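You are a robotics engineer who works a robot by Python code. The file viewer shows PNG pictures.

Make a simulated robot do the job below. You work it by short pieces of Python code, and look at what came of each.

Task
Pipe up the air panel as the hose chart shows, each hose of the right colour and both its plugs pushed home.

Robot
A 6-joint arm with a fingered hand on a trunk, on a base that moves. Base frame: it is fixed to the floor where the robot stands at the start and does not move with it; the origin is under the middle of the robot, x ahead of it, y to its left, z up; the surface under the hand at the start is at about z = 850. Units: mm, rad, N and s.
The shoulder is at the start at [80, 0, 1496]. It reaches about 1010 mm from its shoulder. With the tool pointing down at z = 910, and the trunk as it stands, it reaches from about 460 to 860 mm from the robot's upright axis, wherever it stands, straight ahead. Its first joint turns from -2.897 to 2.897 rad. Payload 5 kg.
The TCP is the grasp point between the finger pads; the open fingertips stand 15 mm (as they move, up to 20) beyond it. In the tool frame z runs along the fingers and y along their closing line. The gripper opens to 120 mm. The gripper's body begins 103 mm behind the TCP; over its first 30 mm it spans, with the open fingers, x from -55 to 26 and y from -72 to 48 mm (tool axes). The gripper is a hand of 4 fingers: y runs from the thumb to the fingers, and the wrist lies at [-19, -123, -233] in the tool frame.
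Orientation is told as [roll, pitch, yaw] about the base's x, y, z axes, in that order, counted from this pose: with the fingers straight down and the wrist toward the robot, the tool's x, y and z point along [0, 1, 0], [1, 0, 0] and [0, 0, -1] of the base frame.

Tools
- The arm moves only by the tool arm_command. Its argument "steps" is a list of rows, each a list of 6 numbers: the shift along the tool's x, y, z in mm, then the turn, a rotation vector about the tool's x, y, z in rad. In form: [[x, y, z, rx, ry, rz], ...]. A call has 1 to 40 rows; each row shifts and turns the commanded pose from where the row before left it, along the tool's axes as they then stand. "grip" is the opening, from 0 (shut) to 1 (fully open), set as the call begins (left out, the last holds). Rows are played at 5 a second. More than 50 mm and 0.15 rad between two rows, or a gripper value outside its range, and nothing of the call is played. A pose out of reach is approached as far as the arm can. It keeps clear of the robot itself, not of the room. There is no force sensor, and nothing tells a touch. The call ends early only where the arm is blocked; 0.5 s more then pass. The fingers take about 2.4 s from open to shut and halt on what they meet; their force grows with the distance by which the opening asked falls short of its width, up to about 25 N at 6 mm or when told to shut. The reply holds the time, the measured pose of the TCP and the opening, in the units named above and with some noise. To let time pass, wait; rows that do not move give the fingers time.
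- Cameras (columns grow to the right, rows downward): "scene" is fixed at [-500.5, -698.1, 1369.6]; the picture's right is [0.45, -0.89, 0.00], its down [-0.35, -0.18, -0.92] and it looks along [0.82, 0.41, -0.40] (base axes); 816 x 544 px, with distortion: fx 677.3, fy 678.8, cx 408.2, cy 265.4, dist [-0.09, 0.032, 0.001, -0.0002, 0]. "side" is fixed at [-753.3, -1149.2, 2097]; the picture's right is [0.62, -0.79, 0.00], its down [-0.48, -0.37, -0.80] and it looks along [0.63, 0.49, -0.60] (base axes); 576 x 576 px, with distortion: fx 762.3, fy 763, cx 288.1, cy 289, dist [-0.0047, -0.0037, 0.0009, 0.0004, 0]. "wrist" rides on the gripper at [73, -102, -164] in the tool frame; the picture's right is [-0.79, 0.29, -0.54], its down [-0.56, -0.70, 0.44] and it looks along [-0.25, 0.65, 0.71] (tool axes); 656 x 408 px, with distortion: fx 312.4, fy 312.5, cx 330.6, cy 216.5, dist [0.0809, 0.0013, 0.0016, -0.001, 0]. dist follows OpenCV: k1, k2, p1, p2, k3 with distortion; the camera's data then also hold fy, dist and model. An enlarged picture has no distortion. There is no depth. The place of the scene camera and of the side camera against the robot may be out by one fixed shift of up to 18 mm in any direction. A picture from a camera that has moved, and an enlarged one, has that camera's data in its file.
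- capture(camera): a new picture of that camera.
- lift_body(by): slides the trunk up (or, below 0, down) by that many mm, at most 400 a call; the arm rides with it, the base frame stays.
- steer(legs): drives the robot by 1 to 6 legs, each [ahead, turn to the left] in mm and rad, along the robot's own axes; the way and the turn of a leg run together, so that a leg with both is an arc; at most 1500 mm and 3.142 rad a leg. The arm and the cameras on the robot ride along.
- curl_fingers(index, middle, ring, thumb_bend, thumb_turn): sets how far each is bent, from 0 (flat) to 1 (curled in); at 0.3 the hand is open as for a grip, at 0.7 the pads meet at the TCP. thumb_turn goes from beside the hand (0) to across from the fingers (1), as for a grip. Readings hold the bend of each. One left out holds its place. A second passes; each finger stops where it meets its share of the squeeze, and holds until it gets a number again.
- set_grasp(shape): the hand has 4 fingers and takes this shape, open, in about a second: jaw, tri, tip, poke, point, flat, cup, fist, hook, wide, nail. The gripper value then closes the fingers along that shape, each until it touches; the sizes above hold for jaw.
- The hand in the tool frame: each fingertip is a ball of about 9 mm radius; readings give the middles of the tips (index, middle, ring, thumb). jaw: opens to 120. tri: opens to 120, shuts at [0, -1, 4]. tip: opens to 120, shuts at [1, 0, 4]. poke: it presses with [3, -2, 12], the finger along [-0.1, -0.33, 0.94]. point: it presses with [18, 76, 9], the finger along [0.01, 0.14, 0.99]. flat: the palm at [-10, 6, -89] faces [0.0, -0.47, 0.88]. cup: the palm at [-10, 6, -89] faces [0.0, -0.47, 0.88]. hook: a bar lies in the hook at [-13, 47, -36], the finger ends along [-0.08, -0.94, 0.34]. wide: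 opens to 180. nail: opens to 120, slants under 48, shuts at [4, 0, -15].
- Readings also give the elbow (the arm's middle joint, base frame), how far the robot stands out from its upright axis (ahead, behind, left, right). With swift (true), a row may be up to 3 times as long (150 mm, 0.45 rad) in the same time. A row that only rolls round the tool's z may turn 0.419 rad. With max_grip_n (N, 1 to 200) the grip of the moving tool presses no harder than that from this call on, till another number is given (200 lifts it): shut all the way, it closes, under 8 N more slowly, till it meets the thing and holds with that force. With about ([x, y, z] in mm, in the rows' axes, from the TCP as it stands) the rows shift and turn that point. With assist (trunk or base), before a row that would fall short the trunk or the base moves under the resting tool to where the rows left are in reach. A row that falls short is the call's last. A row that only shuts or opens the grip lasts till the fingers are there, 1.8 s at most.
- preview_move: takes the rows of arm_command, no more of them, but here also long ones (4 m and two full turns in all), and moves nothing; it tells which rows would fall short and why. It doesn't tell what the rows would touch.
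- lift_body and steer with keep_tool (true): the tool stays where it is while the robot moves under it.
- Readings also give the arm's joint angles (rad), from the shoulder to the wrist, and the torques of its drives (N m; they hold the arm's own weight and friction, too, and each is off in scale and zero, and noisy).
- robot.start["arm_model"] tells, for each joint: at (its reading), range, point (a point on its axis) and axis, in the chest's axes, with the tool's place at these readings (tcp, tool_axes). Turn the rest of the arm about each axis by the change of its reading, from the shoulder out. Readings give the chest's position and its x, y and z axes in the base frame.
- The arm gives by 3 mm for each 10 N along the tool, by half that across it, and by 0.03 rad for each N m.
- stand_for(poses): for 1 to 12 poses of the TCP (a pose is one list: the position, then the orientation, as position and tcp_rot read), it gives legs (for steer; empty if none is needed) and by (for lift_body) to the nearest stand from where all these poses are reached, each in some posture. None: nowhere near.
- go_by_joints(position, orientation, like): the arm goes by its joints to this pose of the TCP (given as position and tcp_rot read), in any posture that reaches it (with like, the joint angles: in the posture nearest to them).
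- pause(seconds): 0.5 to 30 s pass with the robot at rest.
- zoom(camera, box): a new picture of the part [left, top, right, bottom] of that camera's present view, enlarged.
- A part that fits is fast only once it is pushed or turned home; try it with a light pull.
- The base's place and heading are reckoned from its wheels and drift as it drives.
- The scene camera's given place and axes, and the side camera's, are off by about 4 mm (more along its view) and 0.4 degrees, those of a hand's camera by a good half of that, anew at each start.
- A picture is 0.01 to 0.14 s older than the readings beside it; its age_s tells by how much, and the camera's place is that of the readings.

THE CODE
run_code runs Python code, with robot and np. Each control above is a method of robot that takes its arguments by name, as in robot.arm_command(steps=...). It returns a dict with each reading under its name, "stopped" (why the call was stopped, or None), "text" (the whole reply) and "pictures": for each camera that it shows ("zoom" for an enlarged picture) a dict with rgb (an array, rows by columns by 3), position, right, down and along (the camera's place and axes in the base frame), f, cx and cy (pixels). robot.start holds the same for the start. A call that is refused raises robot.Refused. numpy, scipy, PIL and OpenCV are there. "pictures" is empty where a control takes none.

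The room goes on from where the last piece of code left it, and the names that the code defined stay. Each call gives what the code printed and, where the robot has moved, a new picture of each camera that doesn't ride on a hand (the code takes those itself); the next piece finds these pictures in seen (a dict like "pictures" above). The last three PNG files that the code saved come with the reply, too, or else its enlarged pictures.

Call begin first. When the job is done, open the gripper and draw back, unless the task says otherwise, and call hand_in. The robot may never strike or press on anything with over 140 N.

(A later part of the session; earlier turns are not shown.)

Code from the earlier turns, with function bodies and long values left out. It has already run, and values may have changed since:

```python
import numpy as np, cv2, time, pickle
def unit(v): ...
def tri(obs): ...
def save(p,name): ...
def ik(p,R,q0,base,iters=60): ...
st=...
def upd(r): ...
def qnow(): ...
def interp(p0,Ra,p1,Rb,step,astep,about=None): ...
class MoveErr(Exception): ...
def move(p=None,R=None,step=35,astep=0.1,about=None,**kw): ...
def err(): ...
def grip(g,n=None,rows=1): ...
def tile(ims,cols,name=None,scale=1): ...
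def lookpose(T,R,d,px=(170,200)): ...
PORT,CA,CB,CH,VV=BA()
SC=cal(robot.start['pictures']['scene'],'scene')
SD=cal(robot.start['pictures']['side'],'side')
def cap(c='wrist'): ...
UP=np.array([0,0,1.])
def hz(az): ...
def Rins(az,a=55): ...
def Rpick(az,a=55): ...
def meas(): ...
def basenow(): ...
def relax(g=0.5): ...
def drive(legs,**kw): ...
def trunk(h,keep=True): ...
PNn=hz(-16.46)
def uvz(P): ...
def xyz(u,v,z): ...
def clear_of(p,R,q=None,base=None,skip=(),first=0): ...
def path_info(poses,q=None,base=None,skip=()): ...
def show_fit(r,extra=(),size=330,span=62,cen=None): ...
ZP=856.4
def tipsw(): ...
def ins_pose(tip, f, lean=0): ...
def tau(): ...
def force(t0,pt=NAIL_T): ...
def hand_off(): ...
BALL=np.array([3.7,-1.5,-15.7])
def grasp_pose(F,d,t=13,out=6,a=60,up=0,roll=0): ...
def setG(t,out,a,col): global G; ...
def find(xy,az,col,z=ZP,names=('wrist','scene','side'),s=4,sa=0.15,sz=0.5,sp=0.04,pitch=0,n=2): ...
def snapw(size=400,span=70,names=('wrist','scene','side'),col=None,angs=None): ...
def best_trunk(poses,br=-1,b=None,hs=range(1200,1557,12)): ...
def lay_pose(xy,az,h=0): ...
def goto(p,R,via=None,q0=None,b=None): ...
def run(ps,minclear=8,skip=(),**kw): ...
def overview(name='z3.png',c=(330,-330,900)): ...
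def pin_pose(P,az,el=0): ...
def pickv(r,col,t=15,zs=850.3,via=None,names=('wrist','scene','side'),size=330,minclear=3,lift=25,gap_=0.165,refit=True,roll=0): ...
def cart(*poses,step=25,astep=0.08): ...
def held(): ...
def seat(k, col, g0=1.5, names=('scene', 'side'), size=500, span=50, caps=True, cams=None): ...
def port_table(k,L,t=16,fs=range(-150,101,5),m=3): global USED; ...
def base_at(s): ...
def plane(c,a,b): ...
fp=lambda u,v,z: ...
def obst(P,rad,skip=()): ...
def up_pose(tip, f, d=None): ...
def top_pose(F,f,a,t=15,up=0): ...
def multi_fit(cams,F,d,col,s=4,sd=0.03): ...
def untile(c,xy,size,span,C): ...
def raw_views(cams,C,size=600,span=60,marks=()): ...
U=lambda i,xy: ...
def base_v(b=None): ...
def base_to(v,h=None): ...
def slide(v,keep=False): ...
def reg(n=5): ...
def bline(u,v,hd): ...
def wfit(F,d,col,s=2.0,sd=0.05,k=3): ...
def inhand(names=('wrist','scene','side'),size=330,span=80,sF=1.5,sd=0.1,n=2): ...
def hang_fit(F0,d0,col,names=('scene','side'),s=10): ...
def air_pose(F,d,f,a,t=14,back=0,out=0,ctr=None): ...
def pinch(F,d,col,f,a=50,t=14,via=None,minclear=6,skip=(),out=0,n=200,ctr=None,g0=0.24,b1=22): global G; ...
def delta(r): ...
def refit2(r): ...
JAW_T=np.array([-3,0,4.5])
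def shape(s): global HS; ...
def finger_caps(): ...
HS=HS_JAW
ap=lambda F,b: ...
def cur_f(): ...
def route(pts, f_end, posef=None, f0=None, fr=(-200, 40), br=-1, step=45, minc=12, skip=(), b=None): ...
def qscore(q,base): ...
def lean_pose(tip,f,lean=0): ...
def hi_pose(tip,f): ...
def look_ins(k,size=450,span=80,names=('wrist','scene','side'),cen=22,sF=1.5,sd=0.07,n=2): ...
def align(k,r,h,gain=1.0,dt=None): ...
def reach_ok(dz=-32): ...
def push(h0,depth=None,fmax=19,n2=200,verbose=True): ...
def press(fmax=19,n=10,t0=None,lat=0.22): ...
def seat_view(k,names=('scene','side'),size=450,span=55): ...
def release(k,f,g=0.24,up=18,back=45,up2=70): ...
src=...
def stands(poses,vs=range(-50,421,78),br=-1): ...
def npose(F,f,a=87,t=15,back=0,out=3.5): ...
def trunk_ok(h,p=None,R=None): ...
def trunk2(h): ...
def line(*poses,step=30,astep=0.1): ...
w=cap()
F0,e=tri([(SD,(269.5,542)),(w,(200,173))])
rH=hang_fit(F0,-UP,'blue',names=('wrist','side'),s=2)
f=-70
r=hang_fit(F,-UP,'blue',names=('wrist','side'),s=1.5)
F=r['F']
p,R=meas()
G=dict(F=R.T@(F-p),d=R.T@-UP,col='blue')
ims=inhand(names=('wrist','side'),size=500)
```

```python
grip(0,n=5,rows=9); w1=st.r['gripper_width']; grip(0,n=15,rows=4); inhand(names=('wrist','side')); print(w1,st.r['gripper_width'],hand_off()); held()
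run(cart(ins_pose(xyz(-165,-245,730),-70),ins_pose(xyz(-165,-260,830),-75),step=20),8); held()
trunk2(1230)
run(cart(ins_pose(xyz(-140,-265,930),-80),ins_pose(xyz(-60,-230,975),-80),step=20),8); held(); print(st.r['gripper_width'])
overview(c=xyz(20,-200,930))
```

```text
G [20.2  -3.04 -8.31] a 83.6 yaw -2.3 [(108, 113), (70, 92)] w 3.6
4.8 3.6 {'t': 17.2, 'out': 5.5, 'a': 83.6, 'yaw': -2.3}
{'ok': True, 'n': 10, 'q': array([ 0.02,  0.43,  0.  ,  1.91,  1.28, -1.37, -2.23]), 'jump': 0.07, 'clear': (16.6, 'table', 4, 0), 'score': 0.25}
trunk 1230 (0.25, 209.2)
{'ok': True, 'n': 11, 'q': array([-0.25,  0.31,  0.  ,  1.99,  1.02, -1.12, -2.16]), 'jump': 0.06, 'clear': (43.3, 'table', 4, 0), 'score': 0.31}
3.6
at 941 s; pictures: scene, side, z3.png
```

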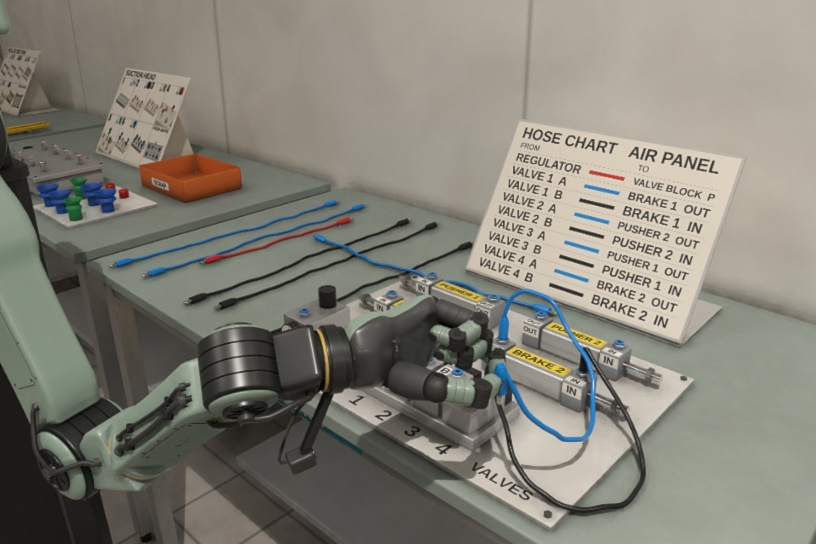

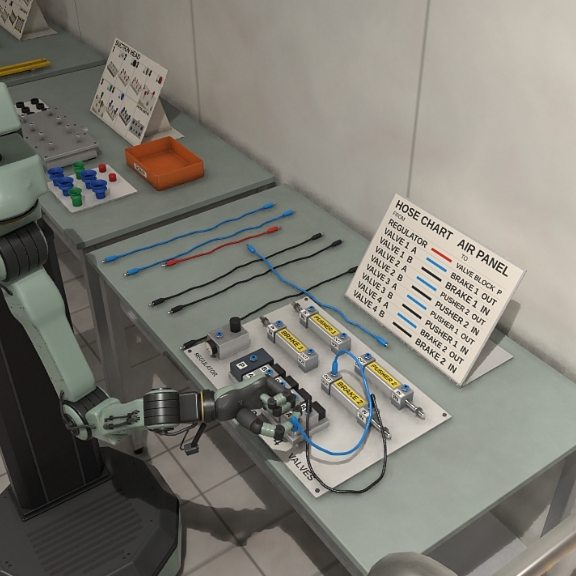

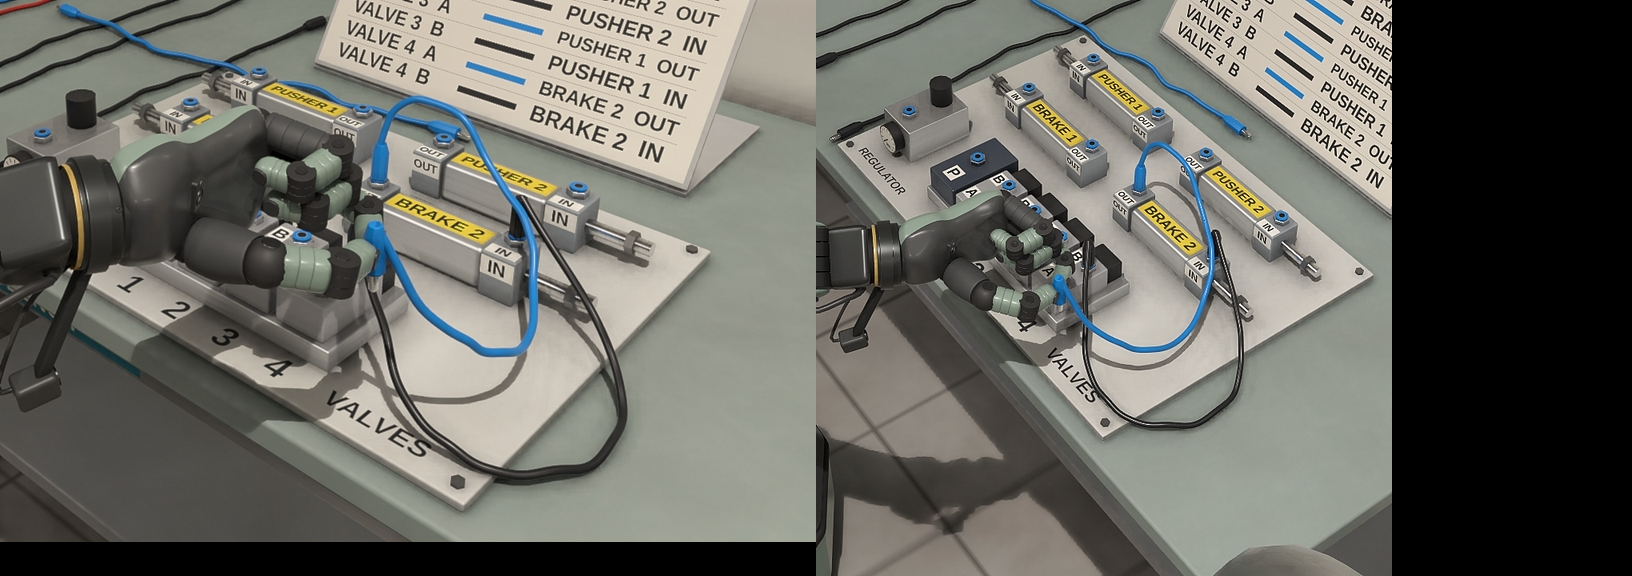

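```python
inhand(); print(hand_off(),clear_of(*ins_pose(PORT['4A']-[0,0,13.6],-76),skip=('4A',)))
run(cart(ins_pose(PORT['4A']+[0,0,50],-76),ins_pose(PORT['4A']+[0,0,22],-76),step=15),5,skip=('4A',)); held()
r,i0=look_ins('4A'); align('4A',r,10); r,i1=look_ins('4A'); align('4A',r,4,0.5); r,i2=look_ins('4A'); print(reach_ok()); tile(i0+i2,3,'z2.png')
```

```text
G [17.54 -3.43 -7.5 ] a 81.6 yaw -5.2 [(64, 106), (101, 114), (79, 101)] w 3.6
{'t': 14.8, 'out': 6.1, 'a': 81.6, 'yaw': -5.2} (9.9, '4B', 21)
{'ok': True, 'n': 9, 'q': array([-0.41,  0.16,  0.  ,  2.07,  0.97, -1.02, -2.12]), 'jump': 0.04, 'clear': (16.6, '4B', 21, 8), 'score': 0.42}
woff [0. 0. 0.] False tip-port [ 1.79 -0.2  20.37] d [ 0.04  0.01 -1.  ] [(113, 117), (94, 105), (76, 90)] G [19.17 -4.45 -7.91] a 82.1 yaw -2.9 w 3.6
woff [0. 0. 0.] False tip-port [-0.91 -0.19 10.84] d [-0. -0. -1.] [(91, 105), (98, 107), (76, 94)] G [19.37 -2.25 -7.63] a 82.0 yaw -2.9 w 3.6
woff [0. 0. 0.] False tip-port [1.25 0.8  3.05] d [-0.  0. -1.] [(105, 107), (105, 109), (74, 93)] G [18.97 -3.31 -7.35] a 82.0 yaw -3.0 w 3.6
True
at 944 s; pictures: scene, side, z2.png
```

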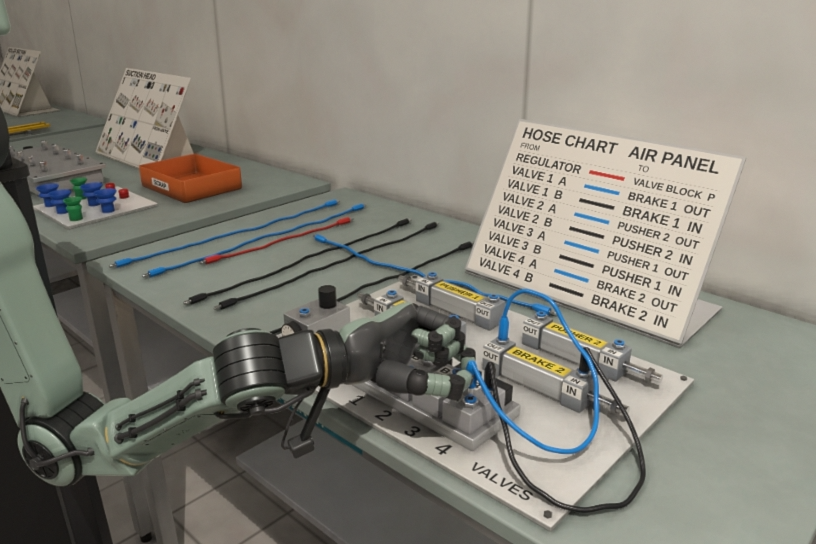

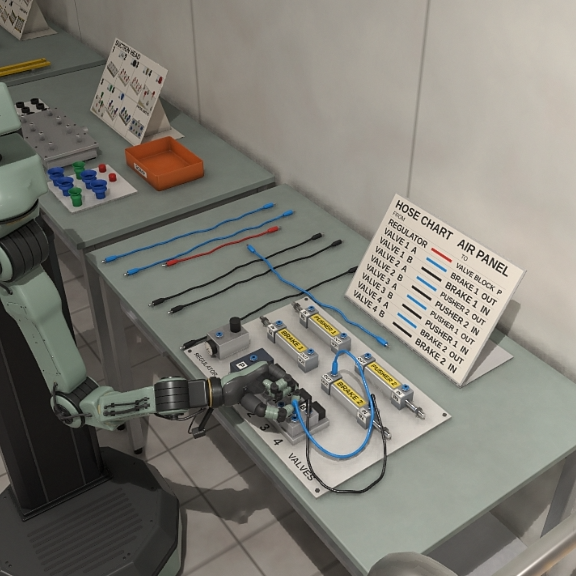

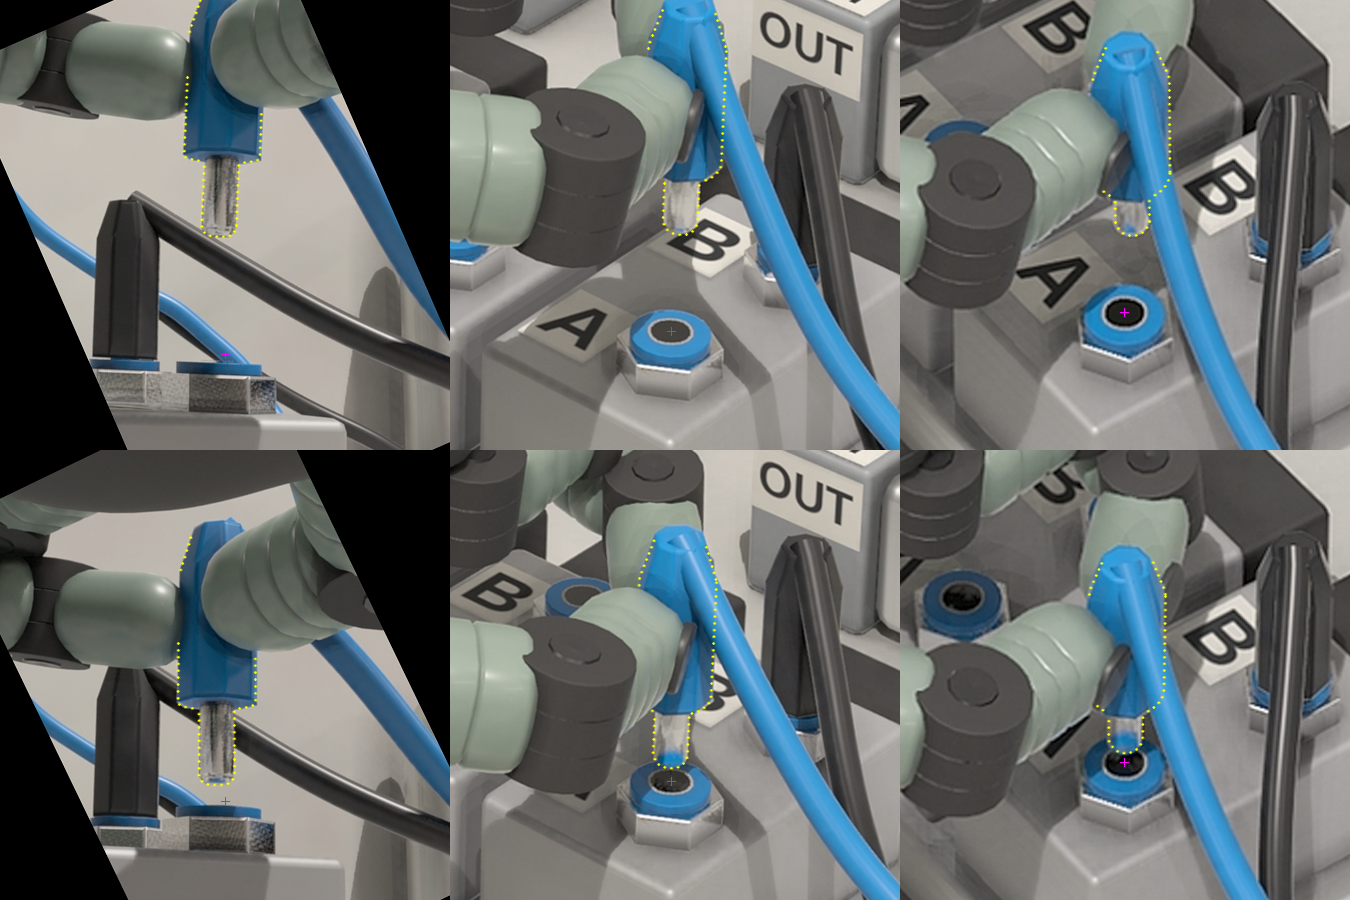

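```python
src='''
def push(h0,depth=None,fmax=19,n2=200,lat=0.2):
    pt=G['F']-14*unit(G['d']); zt=lambda:(meas()[0]+meas()[1]@pt)[2]
    z0=zt(); move(st.p+[0,0,-1.0]); t0=tau(); log=[]; ok=False; firm=False; f=np.zeros(3); dep=-h0
    for i in range(26):
        kw={}
        if not firm and dep>4.5 and n2: kw=dict(grip=0,max_grip_n=n2); firm=True
        l=f[:2]*max(0,1-1.5/max(np.linalg.norm(f[:2]),1e-6))*lat*(dep>1)
        move(st.p+[l[0],l[1],-2.0 if f[2]<12 else -1.3],tol=14,**kw); f=force(t0,pt); dep=z0-zt()-h0
        log.append('%.1f:%.0f(%.0f,%.0f)'%(dep,f[2],f[0],f[1]))
        if dep<3.5 and f[2]>8: print('caught at the mouth'); break
        if depth is not None and dep>=depth: ok=True; break
        if f[2]>fmax or np.linalg.norm(err()[:3])>8.4: ok=dep>12.5; break
        if dep>19: print('went too far'); break
    print(' '.join(log),'w',st.r['gripper_width']); st.t0=t0; return ok
'''
exec(src); open('libM.py','w').write(src)
move(st.p+[-1.2,-0.75,0]); print(push(3.1)); tile(seat_view('4A',('wrist','scene','side')),3,'z2.png')
```

```text
-0.3:-0(0,-0) 2.6:1(-0,0) 3.2:1(1,1) 6.4:3(1,1) 5.0:4(1,2) 8.8:4(0,2) 10.1:6(-1,3) 11.8:7(0,4) 12.2:10(-1,5) 13.1:12(-1,6) 13.9:14(-0,6) 14.3:15(-1,4) 14.4:17(-2,5) 15.2:18(-2,4) w 0.2
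True
at 953 s; pictures: scene, side, z2.png
```

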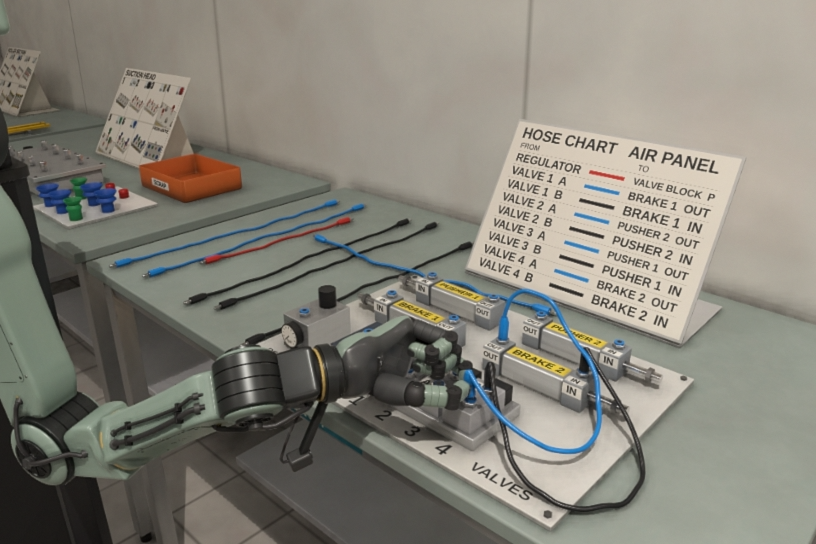

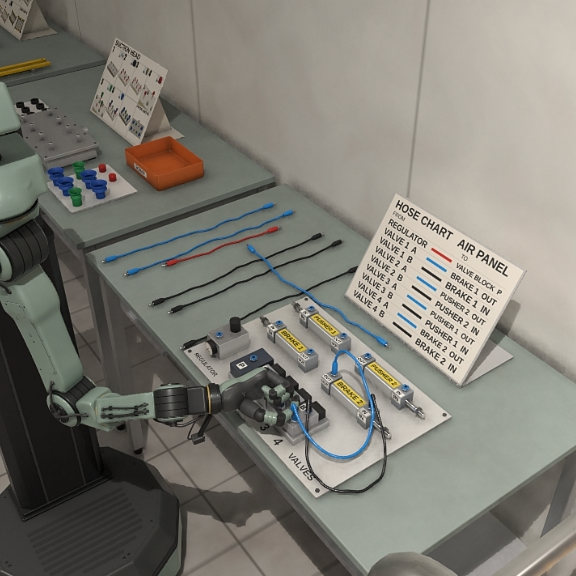

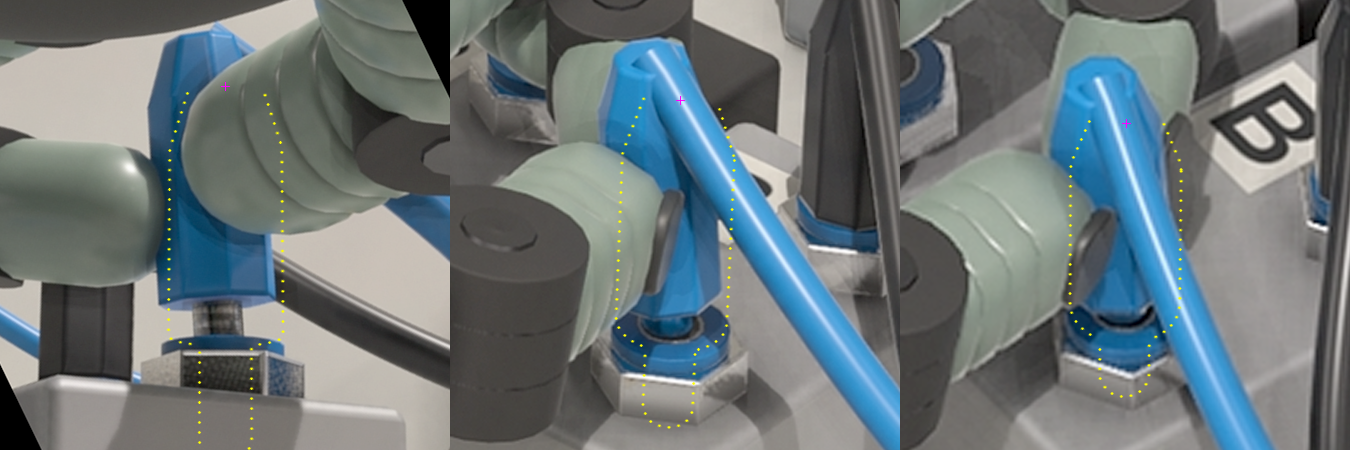

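```python
move(st.p+[0,0,4.5],tol=14); move(st.p+[1.3,-3.4,0],tol=14); print(force(st.t0,G['F']-14*G['d']),err()[:3],st.r['gripper_width'])
i1=seat_view('4A',('wrist','scene','side'))
press(lat=0); tile(i1+seat_view('4A',('wrist','scene','side')),3,'z2.png')
```

```text
[0.07 3.41 6.45] [-1.97  1.59  4.26] 0.3
[(0.1, 10.7, -1.2, 6.2), (0.5, 12.5, -2.7, 8.7), (1.2, 14.4, -2.0, 8.2), (2.0, 16.4, -2.8, 9.3), (6.7, 12.4, -0.6, 6.2), (6.7, 13.4, -1.1, 7.4), (6.9, 17.7, -2.0, 9.3), (6.0, 19.3, -2.7, 10.1)]
at 957 s; pictures: scene, side, z2.png
```

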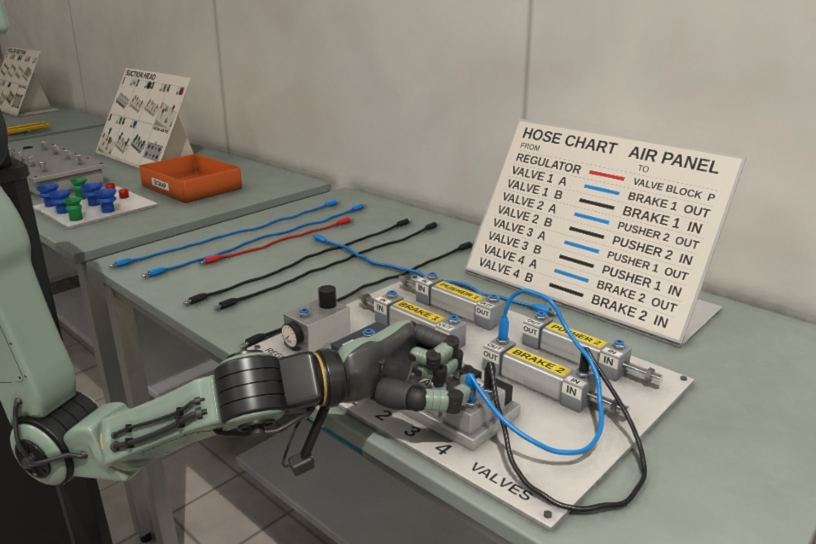

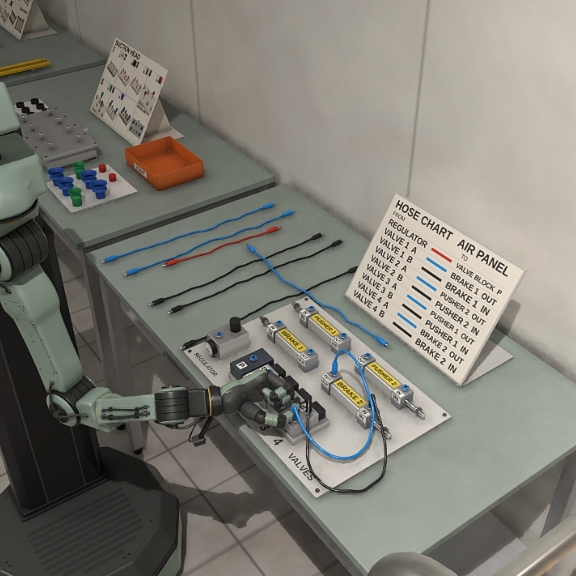

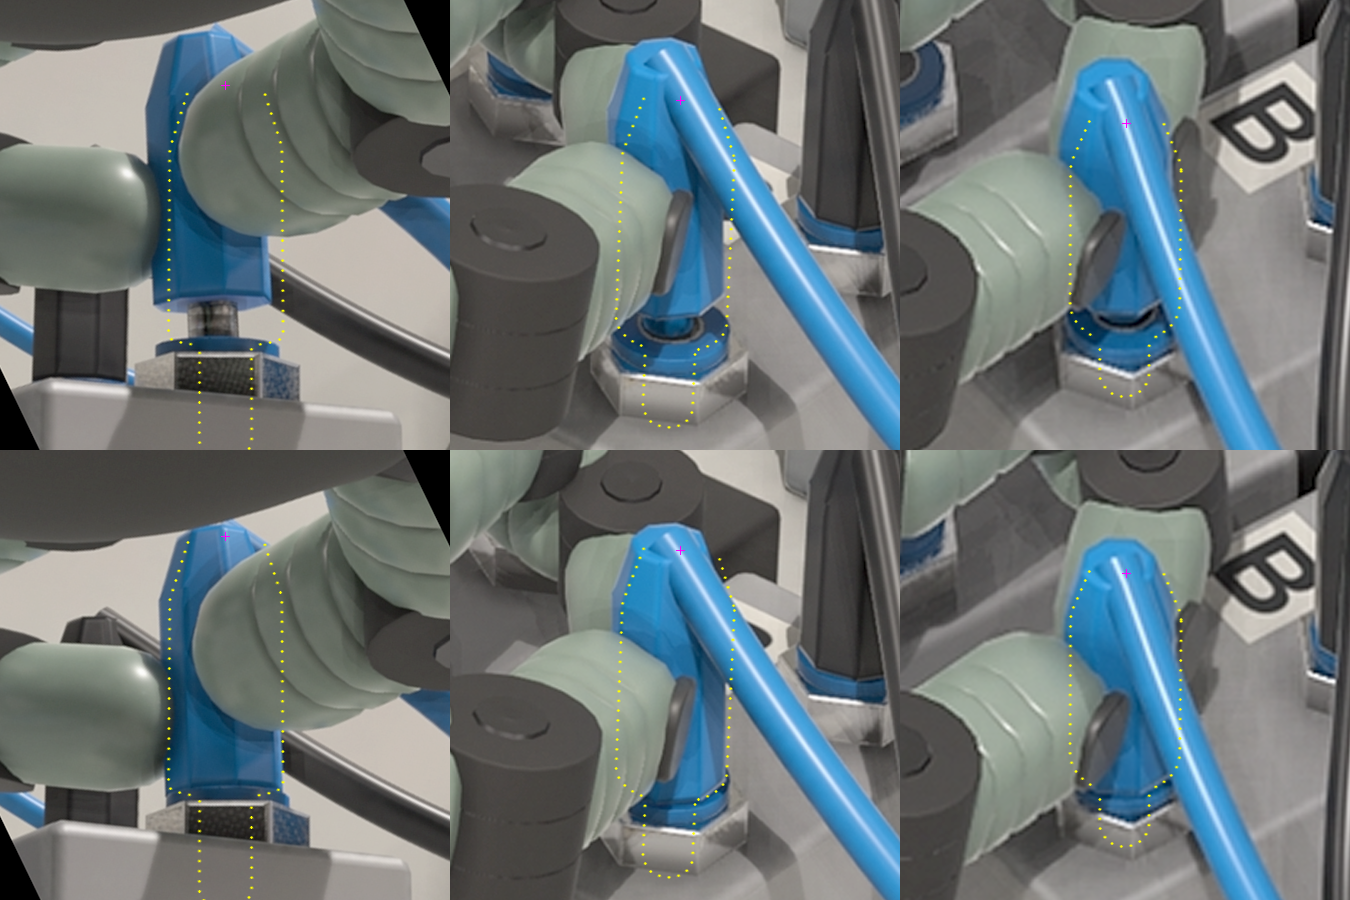

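```python
release('4A',-76,g=0.16,up=6,back=30,up2=70)
i1=seat_view('4A',size=400); 
trunk2(1420); run(line((xyz(0,0,1060),Rins(-106,45))),20); trunk2(1550)
r=find(xyz(-10,390,ZP),165,'black',names=('scene','side'),s=6); rK=r; print(uvz(r['F'])); tile(i1+show_fit(r,size=400,span=110),4,'z1.png')
print('pick',stands([grasp_pose(r['F'],r['d'],15,2.9,90,up=u) for u in (0,70)],vs=(-50,30,110,190,270,350,420)))
print('rev',stands([grasp_pose(r['F']-30*r['d'],-r['d'],15,2.9,90,up=u) for u in (0,70)],vs=(-50,30,110,190,270,350,420)))
for az in (165,130,90): print('rel',az,stands([grasp_pose(xyz(-200,340,850),hz(az),15,2.9,90,up=u) for u in (0,70)],vs=(-50,30,110,190,270,350,420)))
```

```text
trunk 1420 (0.26, 162.5)
{'ok': True, 'n': 9, 'q': array([-0.92,  0.03,  0.  ,  2.36, -0.07, -1.43, -0.97]), 'jump': 0.23, 'clear': (82.1, '4A', 1, 0), 'score': 0.17}
trunk 1550 (0.17, 213.3)
found [292.47  51.55 857.16] az 165.1 pitch 0.3 [(148, 163), (151, 161)]
[ -6.05 387.48 857.16]
pick v-50 -0.07@1286 | v30 -0.06@1262 | v110 -0.01@1286 | v190 0.11@1502 | v270 0.21@1526 | v350 0.29@1550 | v420 0.19@1550
rev v-50 -0.31@1238 | v30 -0.20@1406 | v110 -0.16@1526 | v190 -0.28@1550 | v270 -0.16@1526 | v350 -0.01@1550 | v420 0.05@1550
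rel 165 v-50 -0.02@1502 | v30 0.26@1526 | v110 0.46@1502 | v190 0.51@1550 | v270 0.40@1550 | v350 0.19@1550 | v420 0.03@1550
rel 130 v-50 0.06@1550 | v30 0.16@1550 | v110 0.31@1550 | v190 0.32@1526 | v270 0.20@1550 | v350 0.19@1478 | v420 -0.16@1382
rel 90 v-50 -0.15@1550 | v30 -0.11@1550 | v110 -0.05@1550 | v190 0.08@1550 | v270 0.08@1526 | v350 -0.05@1550 | v420 -0.13@1430
at 970 s; pictures: scene, side, z1.png
```

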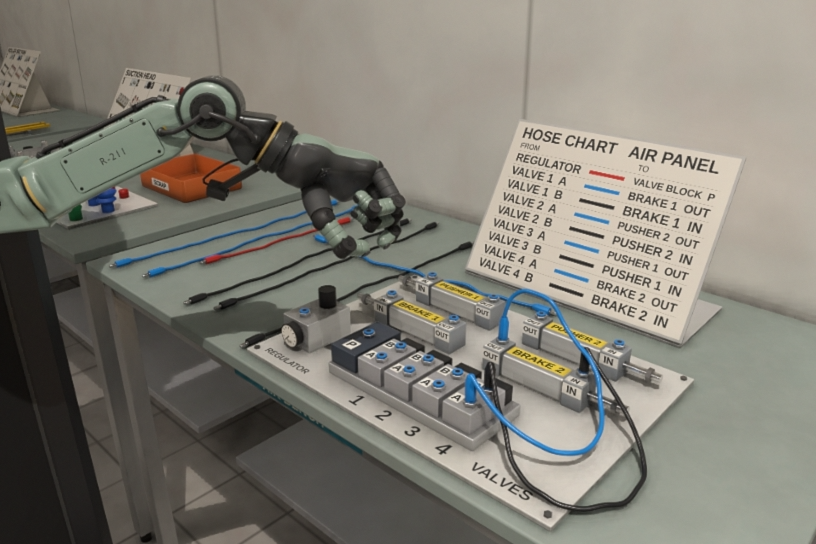

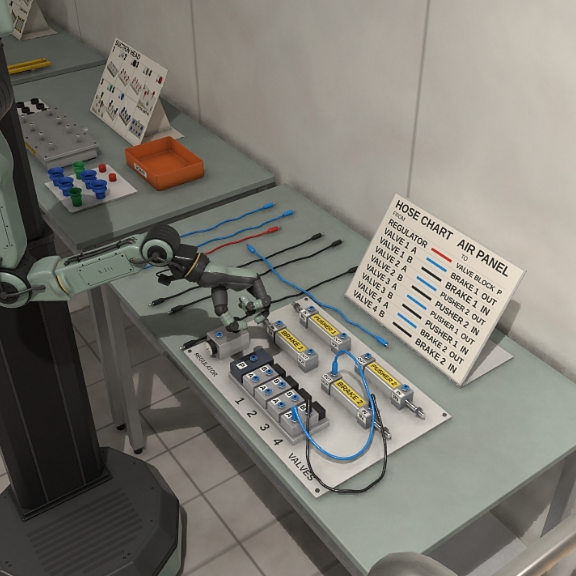

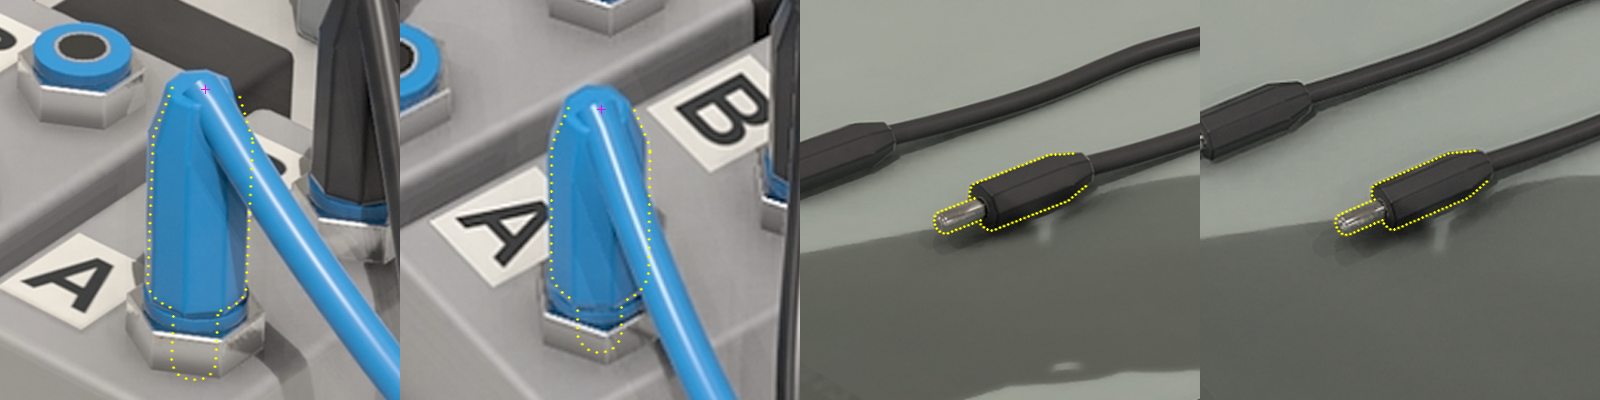

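```python
src='''
def slide(v,keep=False):
    b,s=base_to(v); u=uvz([b[0],b[1],0])[0]; assert -60<=v<=800 and u<-235 and (v<=430 or u<-385-0.17*(v-430))
    if abs(s)>5: drive([[float(s),0]],keep_tool=keep)
'''
exec(src); open('libZ.py','w').write(src)
drive([[0,float(np.radians(-90.5)-basenow()[2])]],keep_tool=True); print(np.degrees(basenow()[2]),[uvz([*base_to(v)[0][:2],0])[:2] for v in (100,300,550,750)])
slide(300,keep=True)
run(goto(*lookpose(xyz(120,60,907),Rins(-100,10),330,px=(180,170)))); reg()
print(stands([grasp_pose(rK['F'],rK['d'],15,2.9,90,up=u) for u in (0,70)],vs=(300,)))
ims=pickv(rK,'black',t=16,via=[(xyz(40,300,1020),Rpick(120,80)),grasp_pose(rK['F'],rK['d'],15,2.9,90,up=70)],names=('wrist','scene','side'))
tile(ims,4,'z1.png')
```

```text
[-45.1, 182.7, -1.592] None 
-90.43718384496006 [array([-275.91,  100.  ]), array([-333.35,  300.  ]), array([-405.14,  550.  ]), array([-462.58,  750.  ])]
[-44.3, 126.7, -1.599] None 
{'ok': True, 'n': 8, 'q': array([-0.36,  0.17,  0.  ,  1.83,  0.47, -1.52, -1.01]), 'jump': 0.09, 'clear': (106.9, '1B', 0, 3), 'score': 0.06}
reg [ 222.02 -396.92 1033.1 ] [ 0.79  0.23  1.69 -0.15  0.88 -0.7 ] 0.07
T [1.14 5.1  0.  ] 15.5
v300 0.30@1526
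{'ok': True, 'n': 25, 'q': array([-1.22, -0.02,  0.  ,  1.58,  0.64, -1.62, -1.66]), 'jump': 0.09, 'clear': (23.4, 'table', 0, 24), 'score': 0.19}
found [293.99  52.79 856.25] az 165.9 pitch 1.8 [(114, 126), (126, 162), (60, 130)]
touch at -1.7 [-0.29  1.08  2.5 ] [1.38 0.82 3.22]
width 10.9 7.3
{'t': 15.3, 'out': 6.9, 'a': 89.2, 'yaw': -3.0} [(79, 102), (90, 113), (53, 109)] y -1.2 w 6.7 t 992.3
at 992 s; pictures: scene, side, z1.png
```

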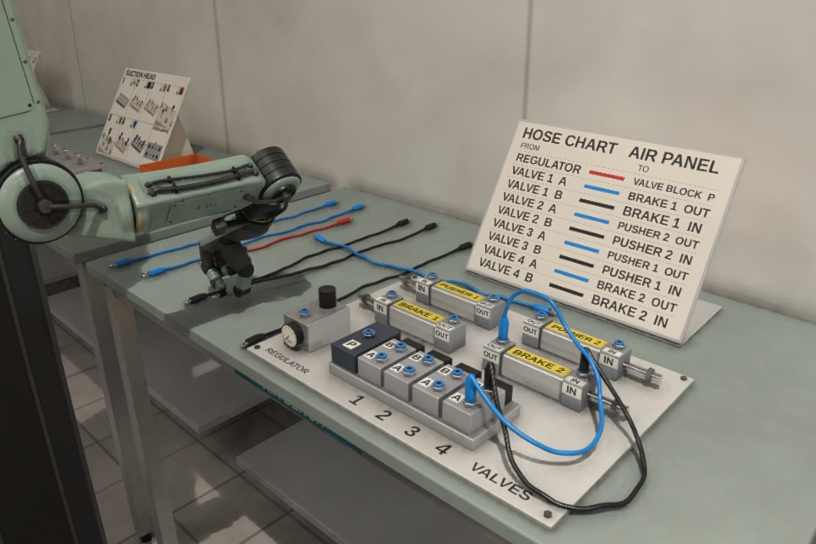

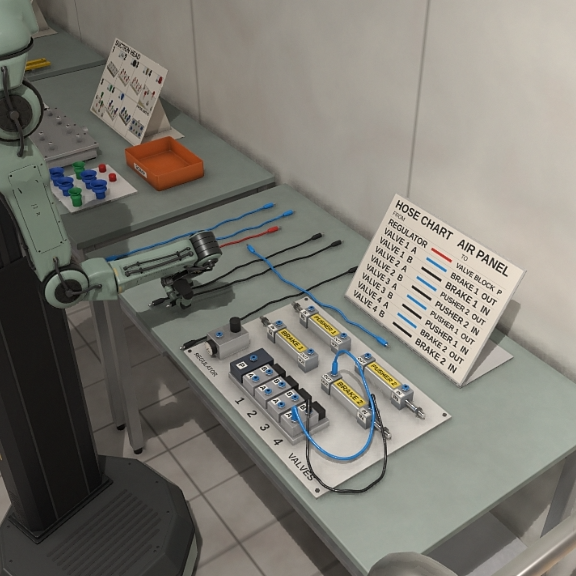

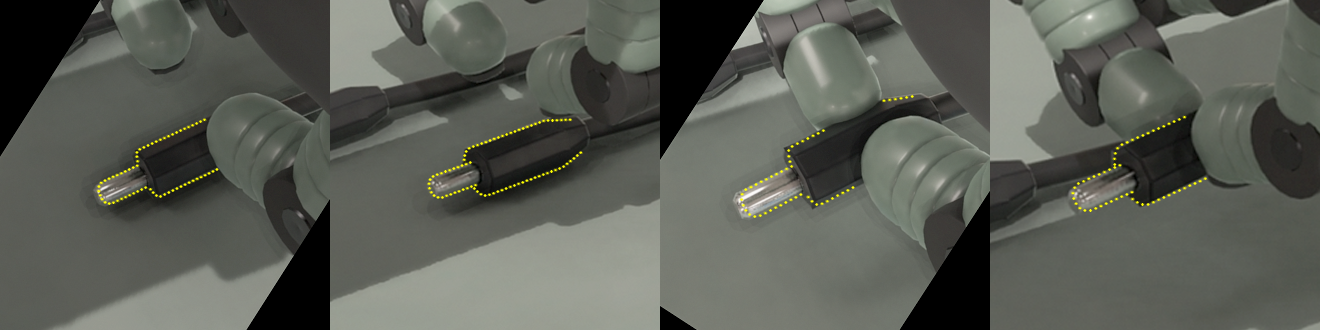

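```python
src='''
def lift_pose(tip,f): return ins_pose(tip,f,float(np.interp(tip[2],[900,1280],[90,15])))
'''
exec(src); open('libZ1.py','w').write(src)
grip(0,n=18,rows=1); trunk(1556)
ps=route([xyz(-130,370,895),xyz(-100,340,1030),xyz(-10,280,1190),xyz(90,150,1310)],-95,lift_pose,f0=-15)
run(ps,12); held(); upd(robot.pause(seconds=1)); print(st.r['gripper_width'])
overview(c=xyz(150,200,1030))
```

```text
route f [-15, -45, -75, -85, -115, -135, -125, -115, -115, -115, -115, -115, -115, -115, -115, -125, -125, -95] min -0.02
{'ok': True, 'n': 57, 'q': array([-1.42,  0.02,  0.  ,  2.56, -0.85, -1.37, -0.94]), 'jump': 0.32, 'clear': (23.6, 'table', 0, 0), 'score': -0.02}
6.5
at 1009 s; pictures: scene, side, z3.png
```

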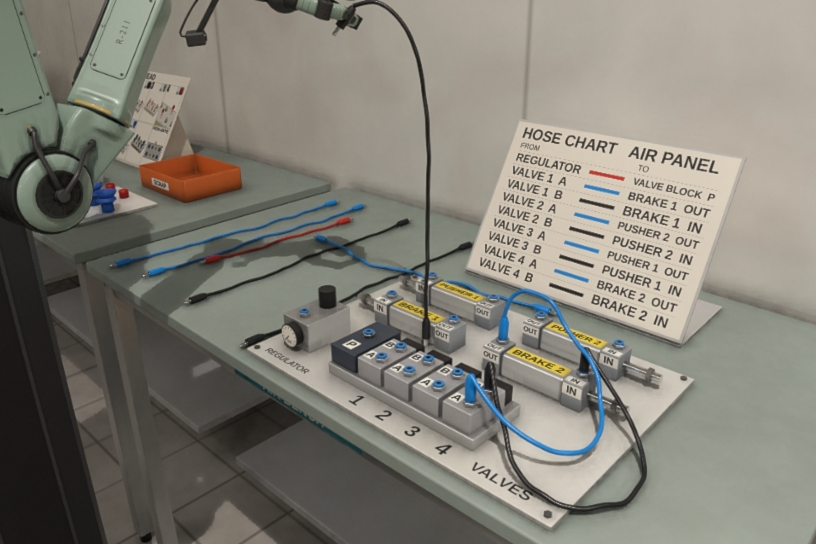

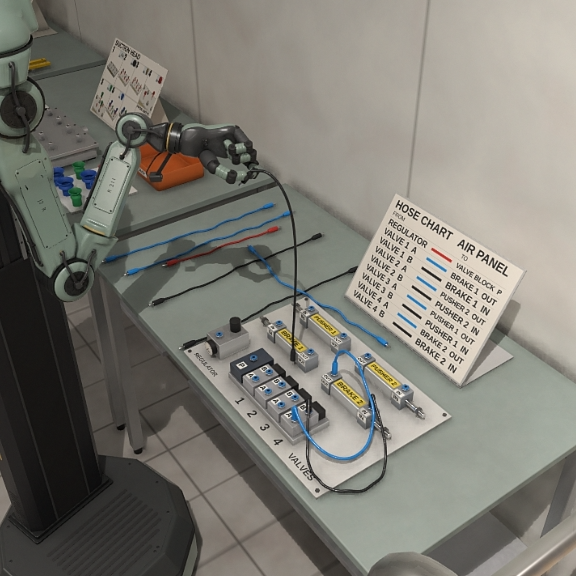

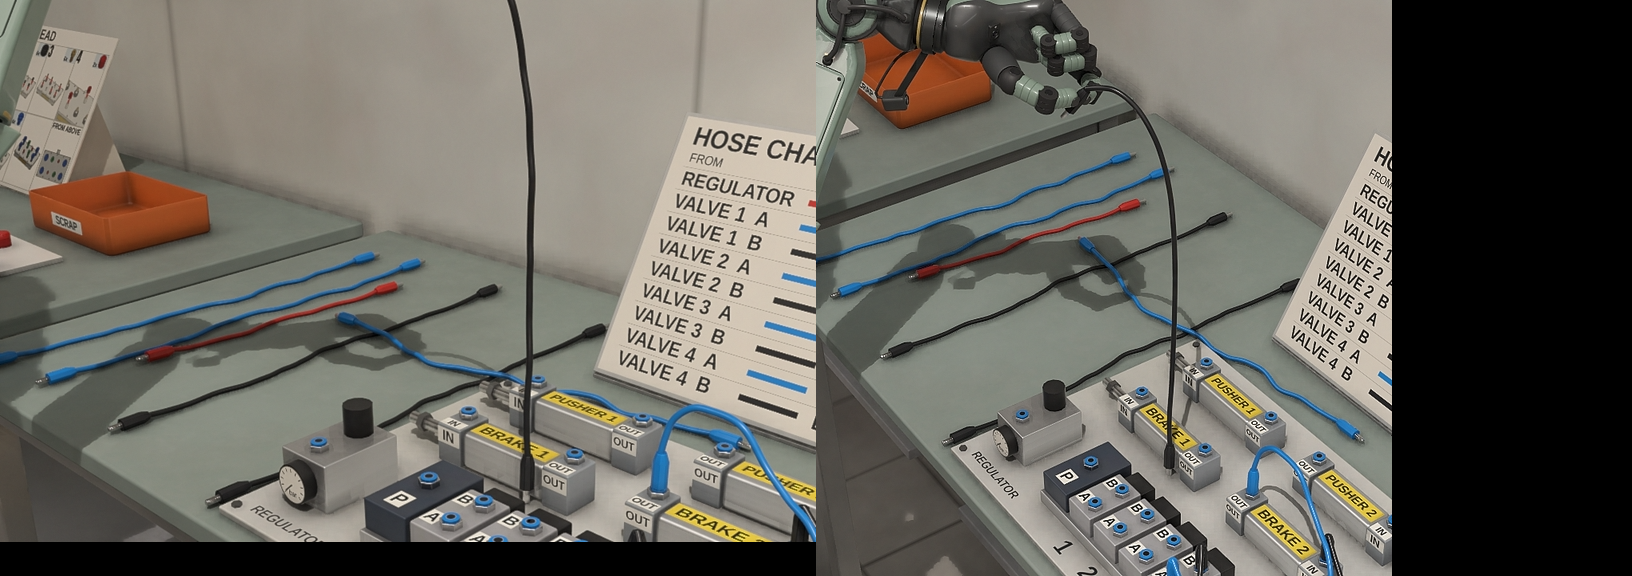

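```python
ims=snapw(size=500,span=110,angs=(45,60,75,105)); tile(ims,3,'z1.png'); print(st.r['fingertips'])
Lw,e=tri([(SC,(427,340)),(SD,(292.5,360))]); print(uvz(Lw),e)
```

```text
{'t': 17.3, 'out': 6.1, 'a': 108.2, 'yaw': -20.2} [(73, 99), (132, 146), (96, 109)] y -8.1 w 6.5 t 1008.0
[[14.6, 8.7, -15.4], [-11.0, -1.7, -69.1], [-33.7, -5.7, -78.2], [3.4, -13.8, -15.4]]
[130.01  35.7  870.92] [1.77 1.77]
at 1009 s; pictures: z1.png
```

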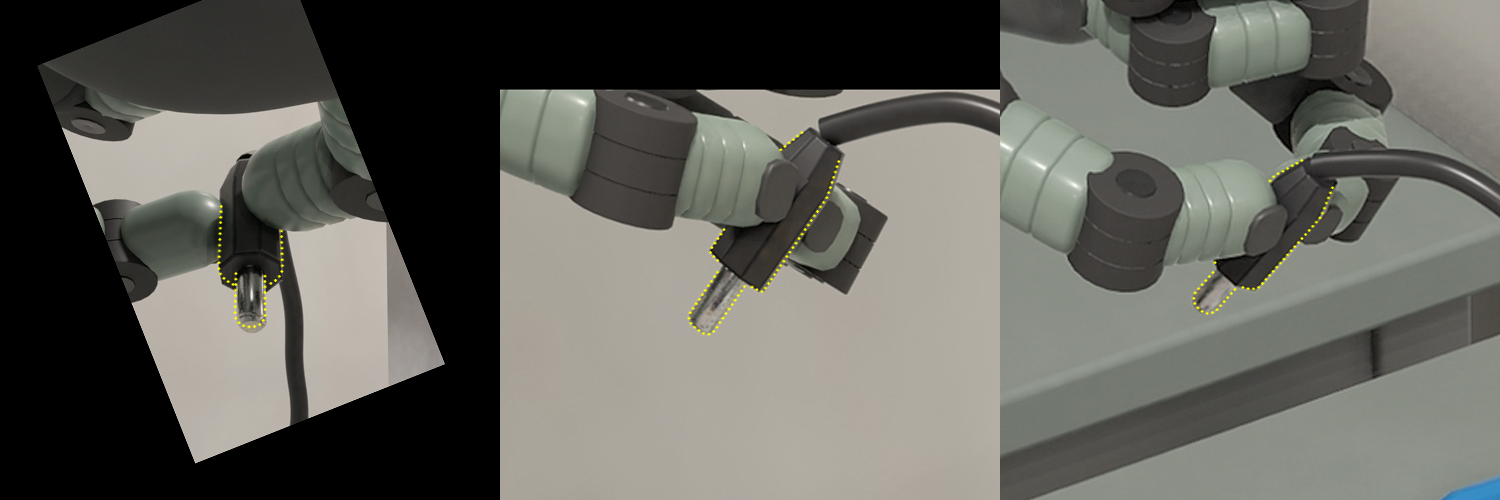

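```python
setG(17,5,90,'black')
def lay2(tip,f): return ins_pose(tip,f,float(np.interp(tip[2],[900,1380],[90,30])))
ps=route([xyz(130,150,1370),xyz(230,260,1385),xyz(290,370,1340)],-45,lay2,f0=-95); run(ps,12); print(st.r['gripper_width'],st.r['fingertips'][0]); held()
ps=route([xyz(230,380,1250),xyz(60,370,1060),xyz(-100,350,920),xyz(-215,335,870)],-25,lay2,f0=-45,fr=(-90,20)); print(path_info(ps))
overview(c=xyz(200,300,1030))
```

```text
route f [-95, -115, -115, -105, -95, -95, -85, -75, -65, -45] min 0.10
{'ok': True, 'n': 26, 'q': array([-1.39,  0.54,  0.  ,  2.12,  0.13, -1.57, -1.24]), 'jump': 0.1, 'clear': (228.2, 'chart', 0, 25), 'score': -0.0}
5.9 [14.6, 8.7, -15.4]
route f [-45, -45, -45, -45, -45, -45, -45, -45, -45, -45, -35, -25, -15, -15, -15, -5, 5, -25] min -0.21
{'ok': True, 'n': 41, 'q': array([-0.79, -0.49,  0.  ,  1.92,  0.6 , -1.66, -1.94]), 'margin': 0.14, 'jump': 0.08, 'clear': (51.7, 'table', 1, 32), 'sing': 1.52, 'score': -0.21}
at 1016 s; pictures: scene, side, z3.png
```

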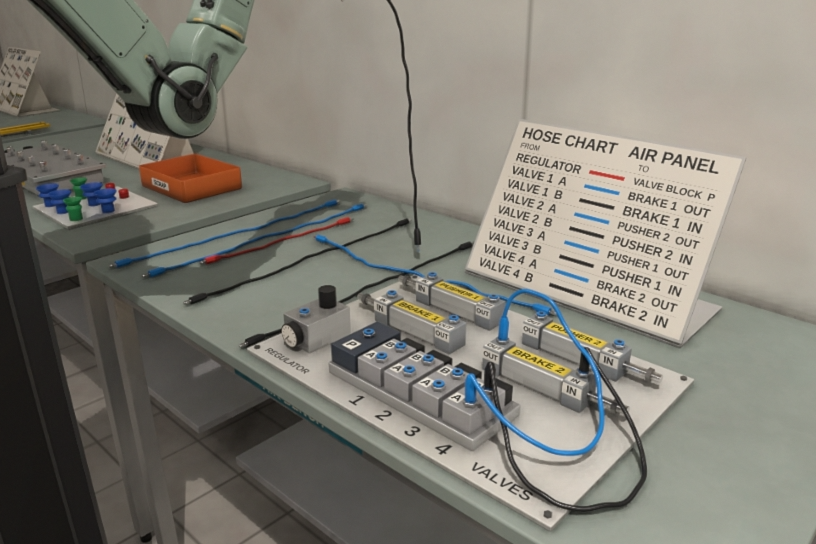

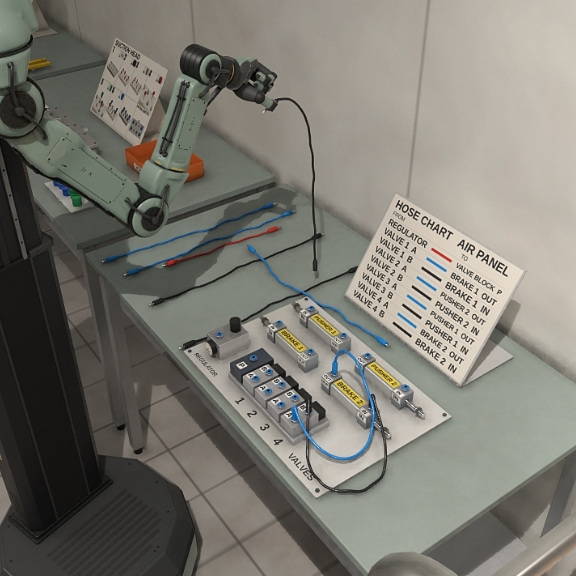

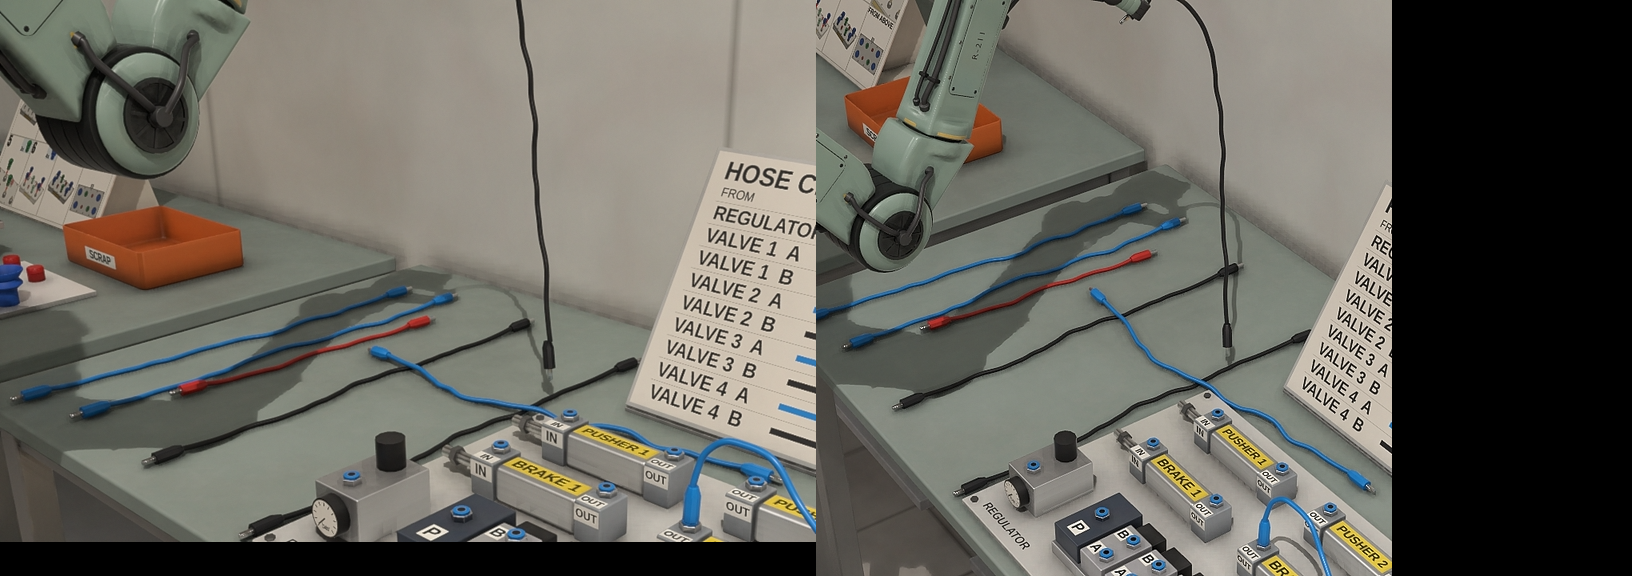

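```python
vs=(100,170,240,310,380,450,520)
for v in (290,340):
  for f in (-15,-40,-70,-100): print('lay',v,f,stands([ins_pose(xyz(u,v,z),f,90) for u,z in ((-100,920),(-200,865))],vs=vs))
  for f in (-15,-30,-45): print('jaw',v,f,stands([air_pose(xyz(-160,v,760+z),unit(-0.47*PNn-0.88*UP),f,35,14,b,0,JAW_T) for b,z in ((0,0),(60,0),(0,140))],vs=vs))
```

```text
lay 290 -15 v100 0.35@1526 | v170 0.24@1502 | v240 0.18@1502 | v310 -0.08@1550 | v380 -0.11@1550 | v450 -0.04@1550 | v520 -0.08@1550
lay 290 -40 v100 0.22@1550 | v170 0.06@1430 | v240 0.05@1430 | v310 -0.27@1430 | v380 -0.25@1358 | v450 -0.04@1550 | v520 0.09@1550
lay 290 -70 v100 -0.10@1550 | v170 0.01@1454 | v240 -0.16@1550 | v310 -0.24@1406 | v380 -0.29@1262 | v450 -0.17@1334 | v520 0.05@1550
lay 290 -100 v100 -0.30@1550 | v170 -0.29@1550 | v240 -0.27@1550 | v310 -0.23@1502 | v380 -0.26@1334 | v450 -0.24@1262 | v520 -0.04@1310
jaw 290 -15 v100 0.28@1550 | v170 0.15@1550 | v240 0.15@1550 | v310 -0.17@1430 | v380 -0.21@1550 | v450 -0.11@1550 | v520 -0.17@1550
jaw 290 -30 v100 0.26@1550 | v170 0.19@1550 | v240 0.10@1550 | v310 0.05@1478 | v380 -0.29@1478 | v450 -0.19@1550 | v520 0.02@1550
jaw 290 -45 v100 0.15@1550 | v170 0.30@1550 | v240 0.14@1550 | v310 0.10@1550 | v380 -0.11@1454 | v450 -0.30@1358 | v520 -0.13@1550
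lay 340 -15 v100 0.41@1550 | v170 0.34@1502 | v240 0.27@1550 | v310 0.14@1502 | v380 -0.09@1550 | v450 -0.01@1550 | v520 -0.04@1550
lay 340 -40 v100 0.26@1550 | v170 0.19@1550 | v240 0.08@1550 | v310 0.11@1406 | v380 -0.25@1310 | v450 -0.18@1382 | v520 0.09@1550
lay 340 -70 v100 -0.08@1550 | v170 0.04@1550 | v240 -0.04@1502 | v310 -0.10@1430 | v380 -0.38@1430 | v450 -0.23@1286 | v520 -0.09@1358
lay 340 -100 v100 -0.27@1550 | v170 -0.25@1550 | v240 -0.21@1550 | v310 -0.14@1502 | v380 -0.14@1478 | v450 -0.35@1430 | v520 -0.18@1262
jaw 340 -15 v100 0.39@1550 | v170 0.26@1526 | v240 0.18@1526 | v310 0.11@1454 | v380 -0.18@1550 | v450 -0.09@1550 | v520 -0.11@1550
jaw 340 -30 v100 0.20@1550 | v170 0.34@1550 | v240 0.19@1526 | v310 0.14@1526 | v380 -0.06@1454 | v450 -0.25@1382 | v520 -0.07@1550
jaw 340 -45 v100 0.12@1550 | v170 0.25@1550 | v240 0.27@1550 | v310 0.15@1550 | v380 0.15@1550 | v450 -0.18@1406 | v520 -0.21@1382
at 1016 s; pictures: none, as the robot has not moved
```

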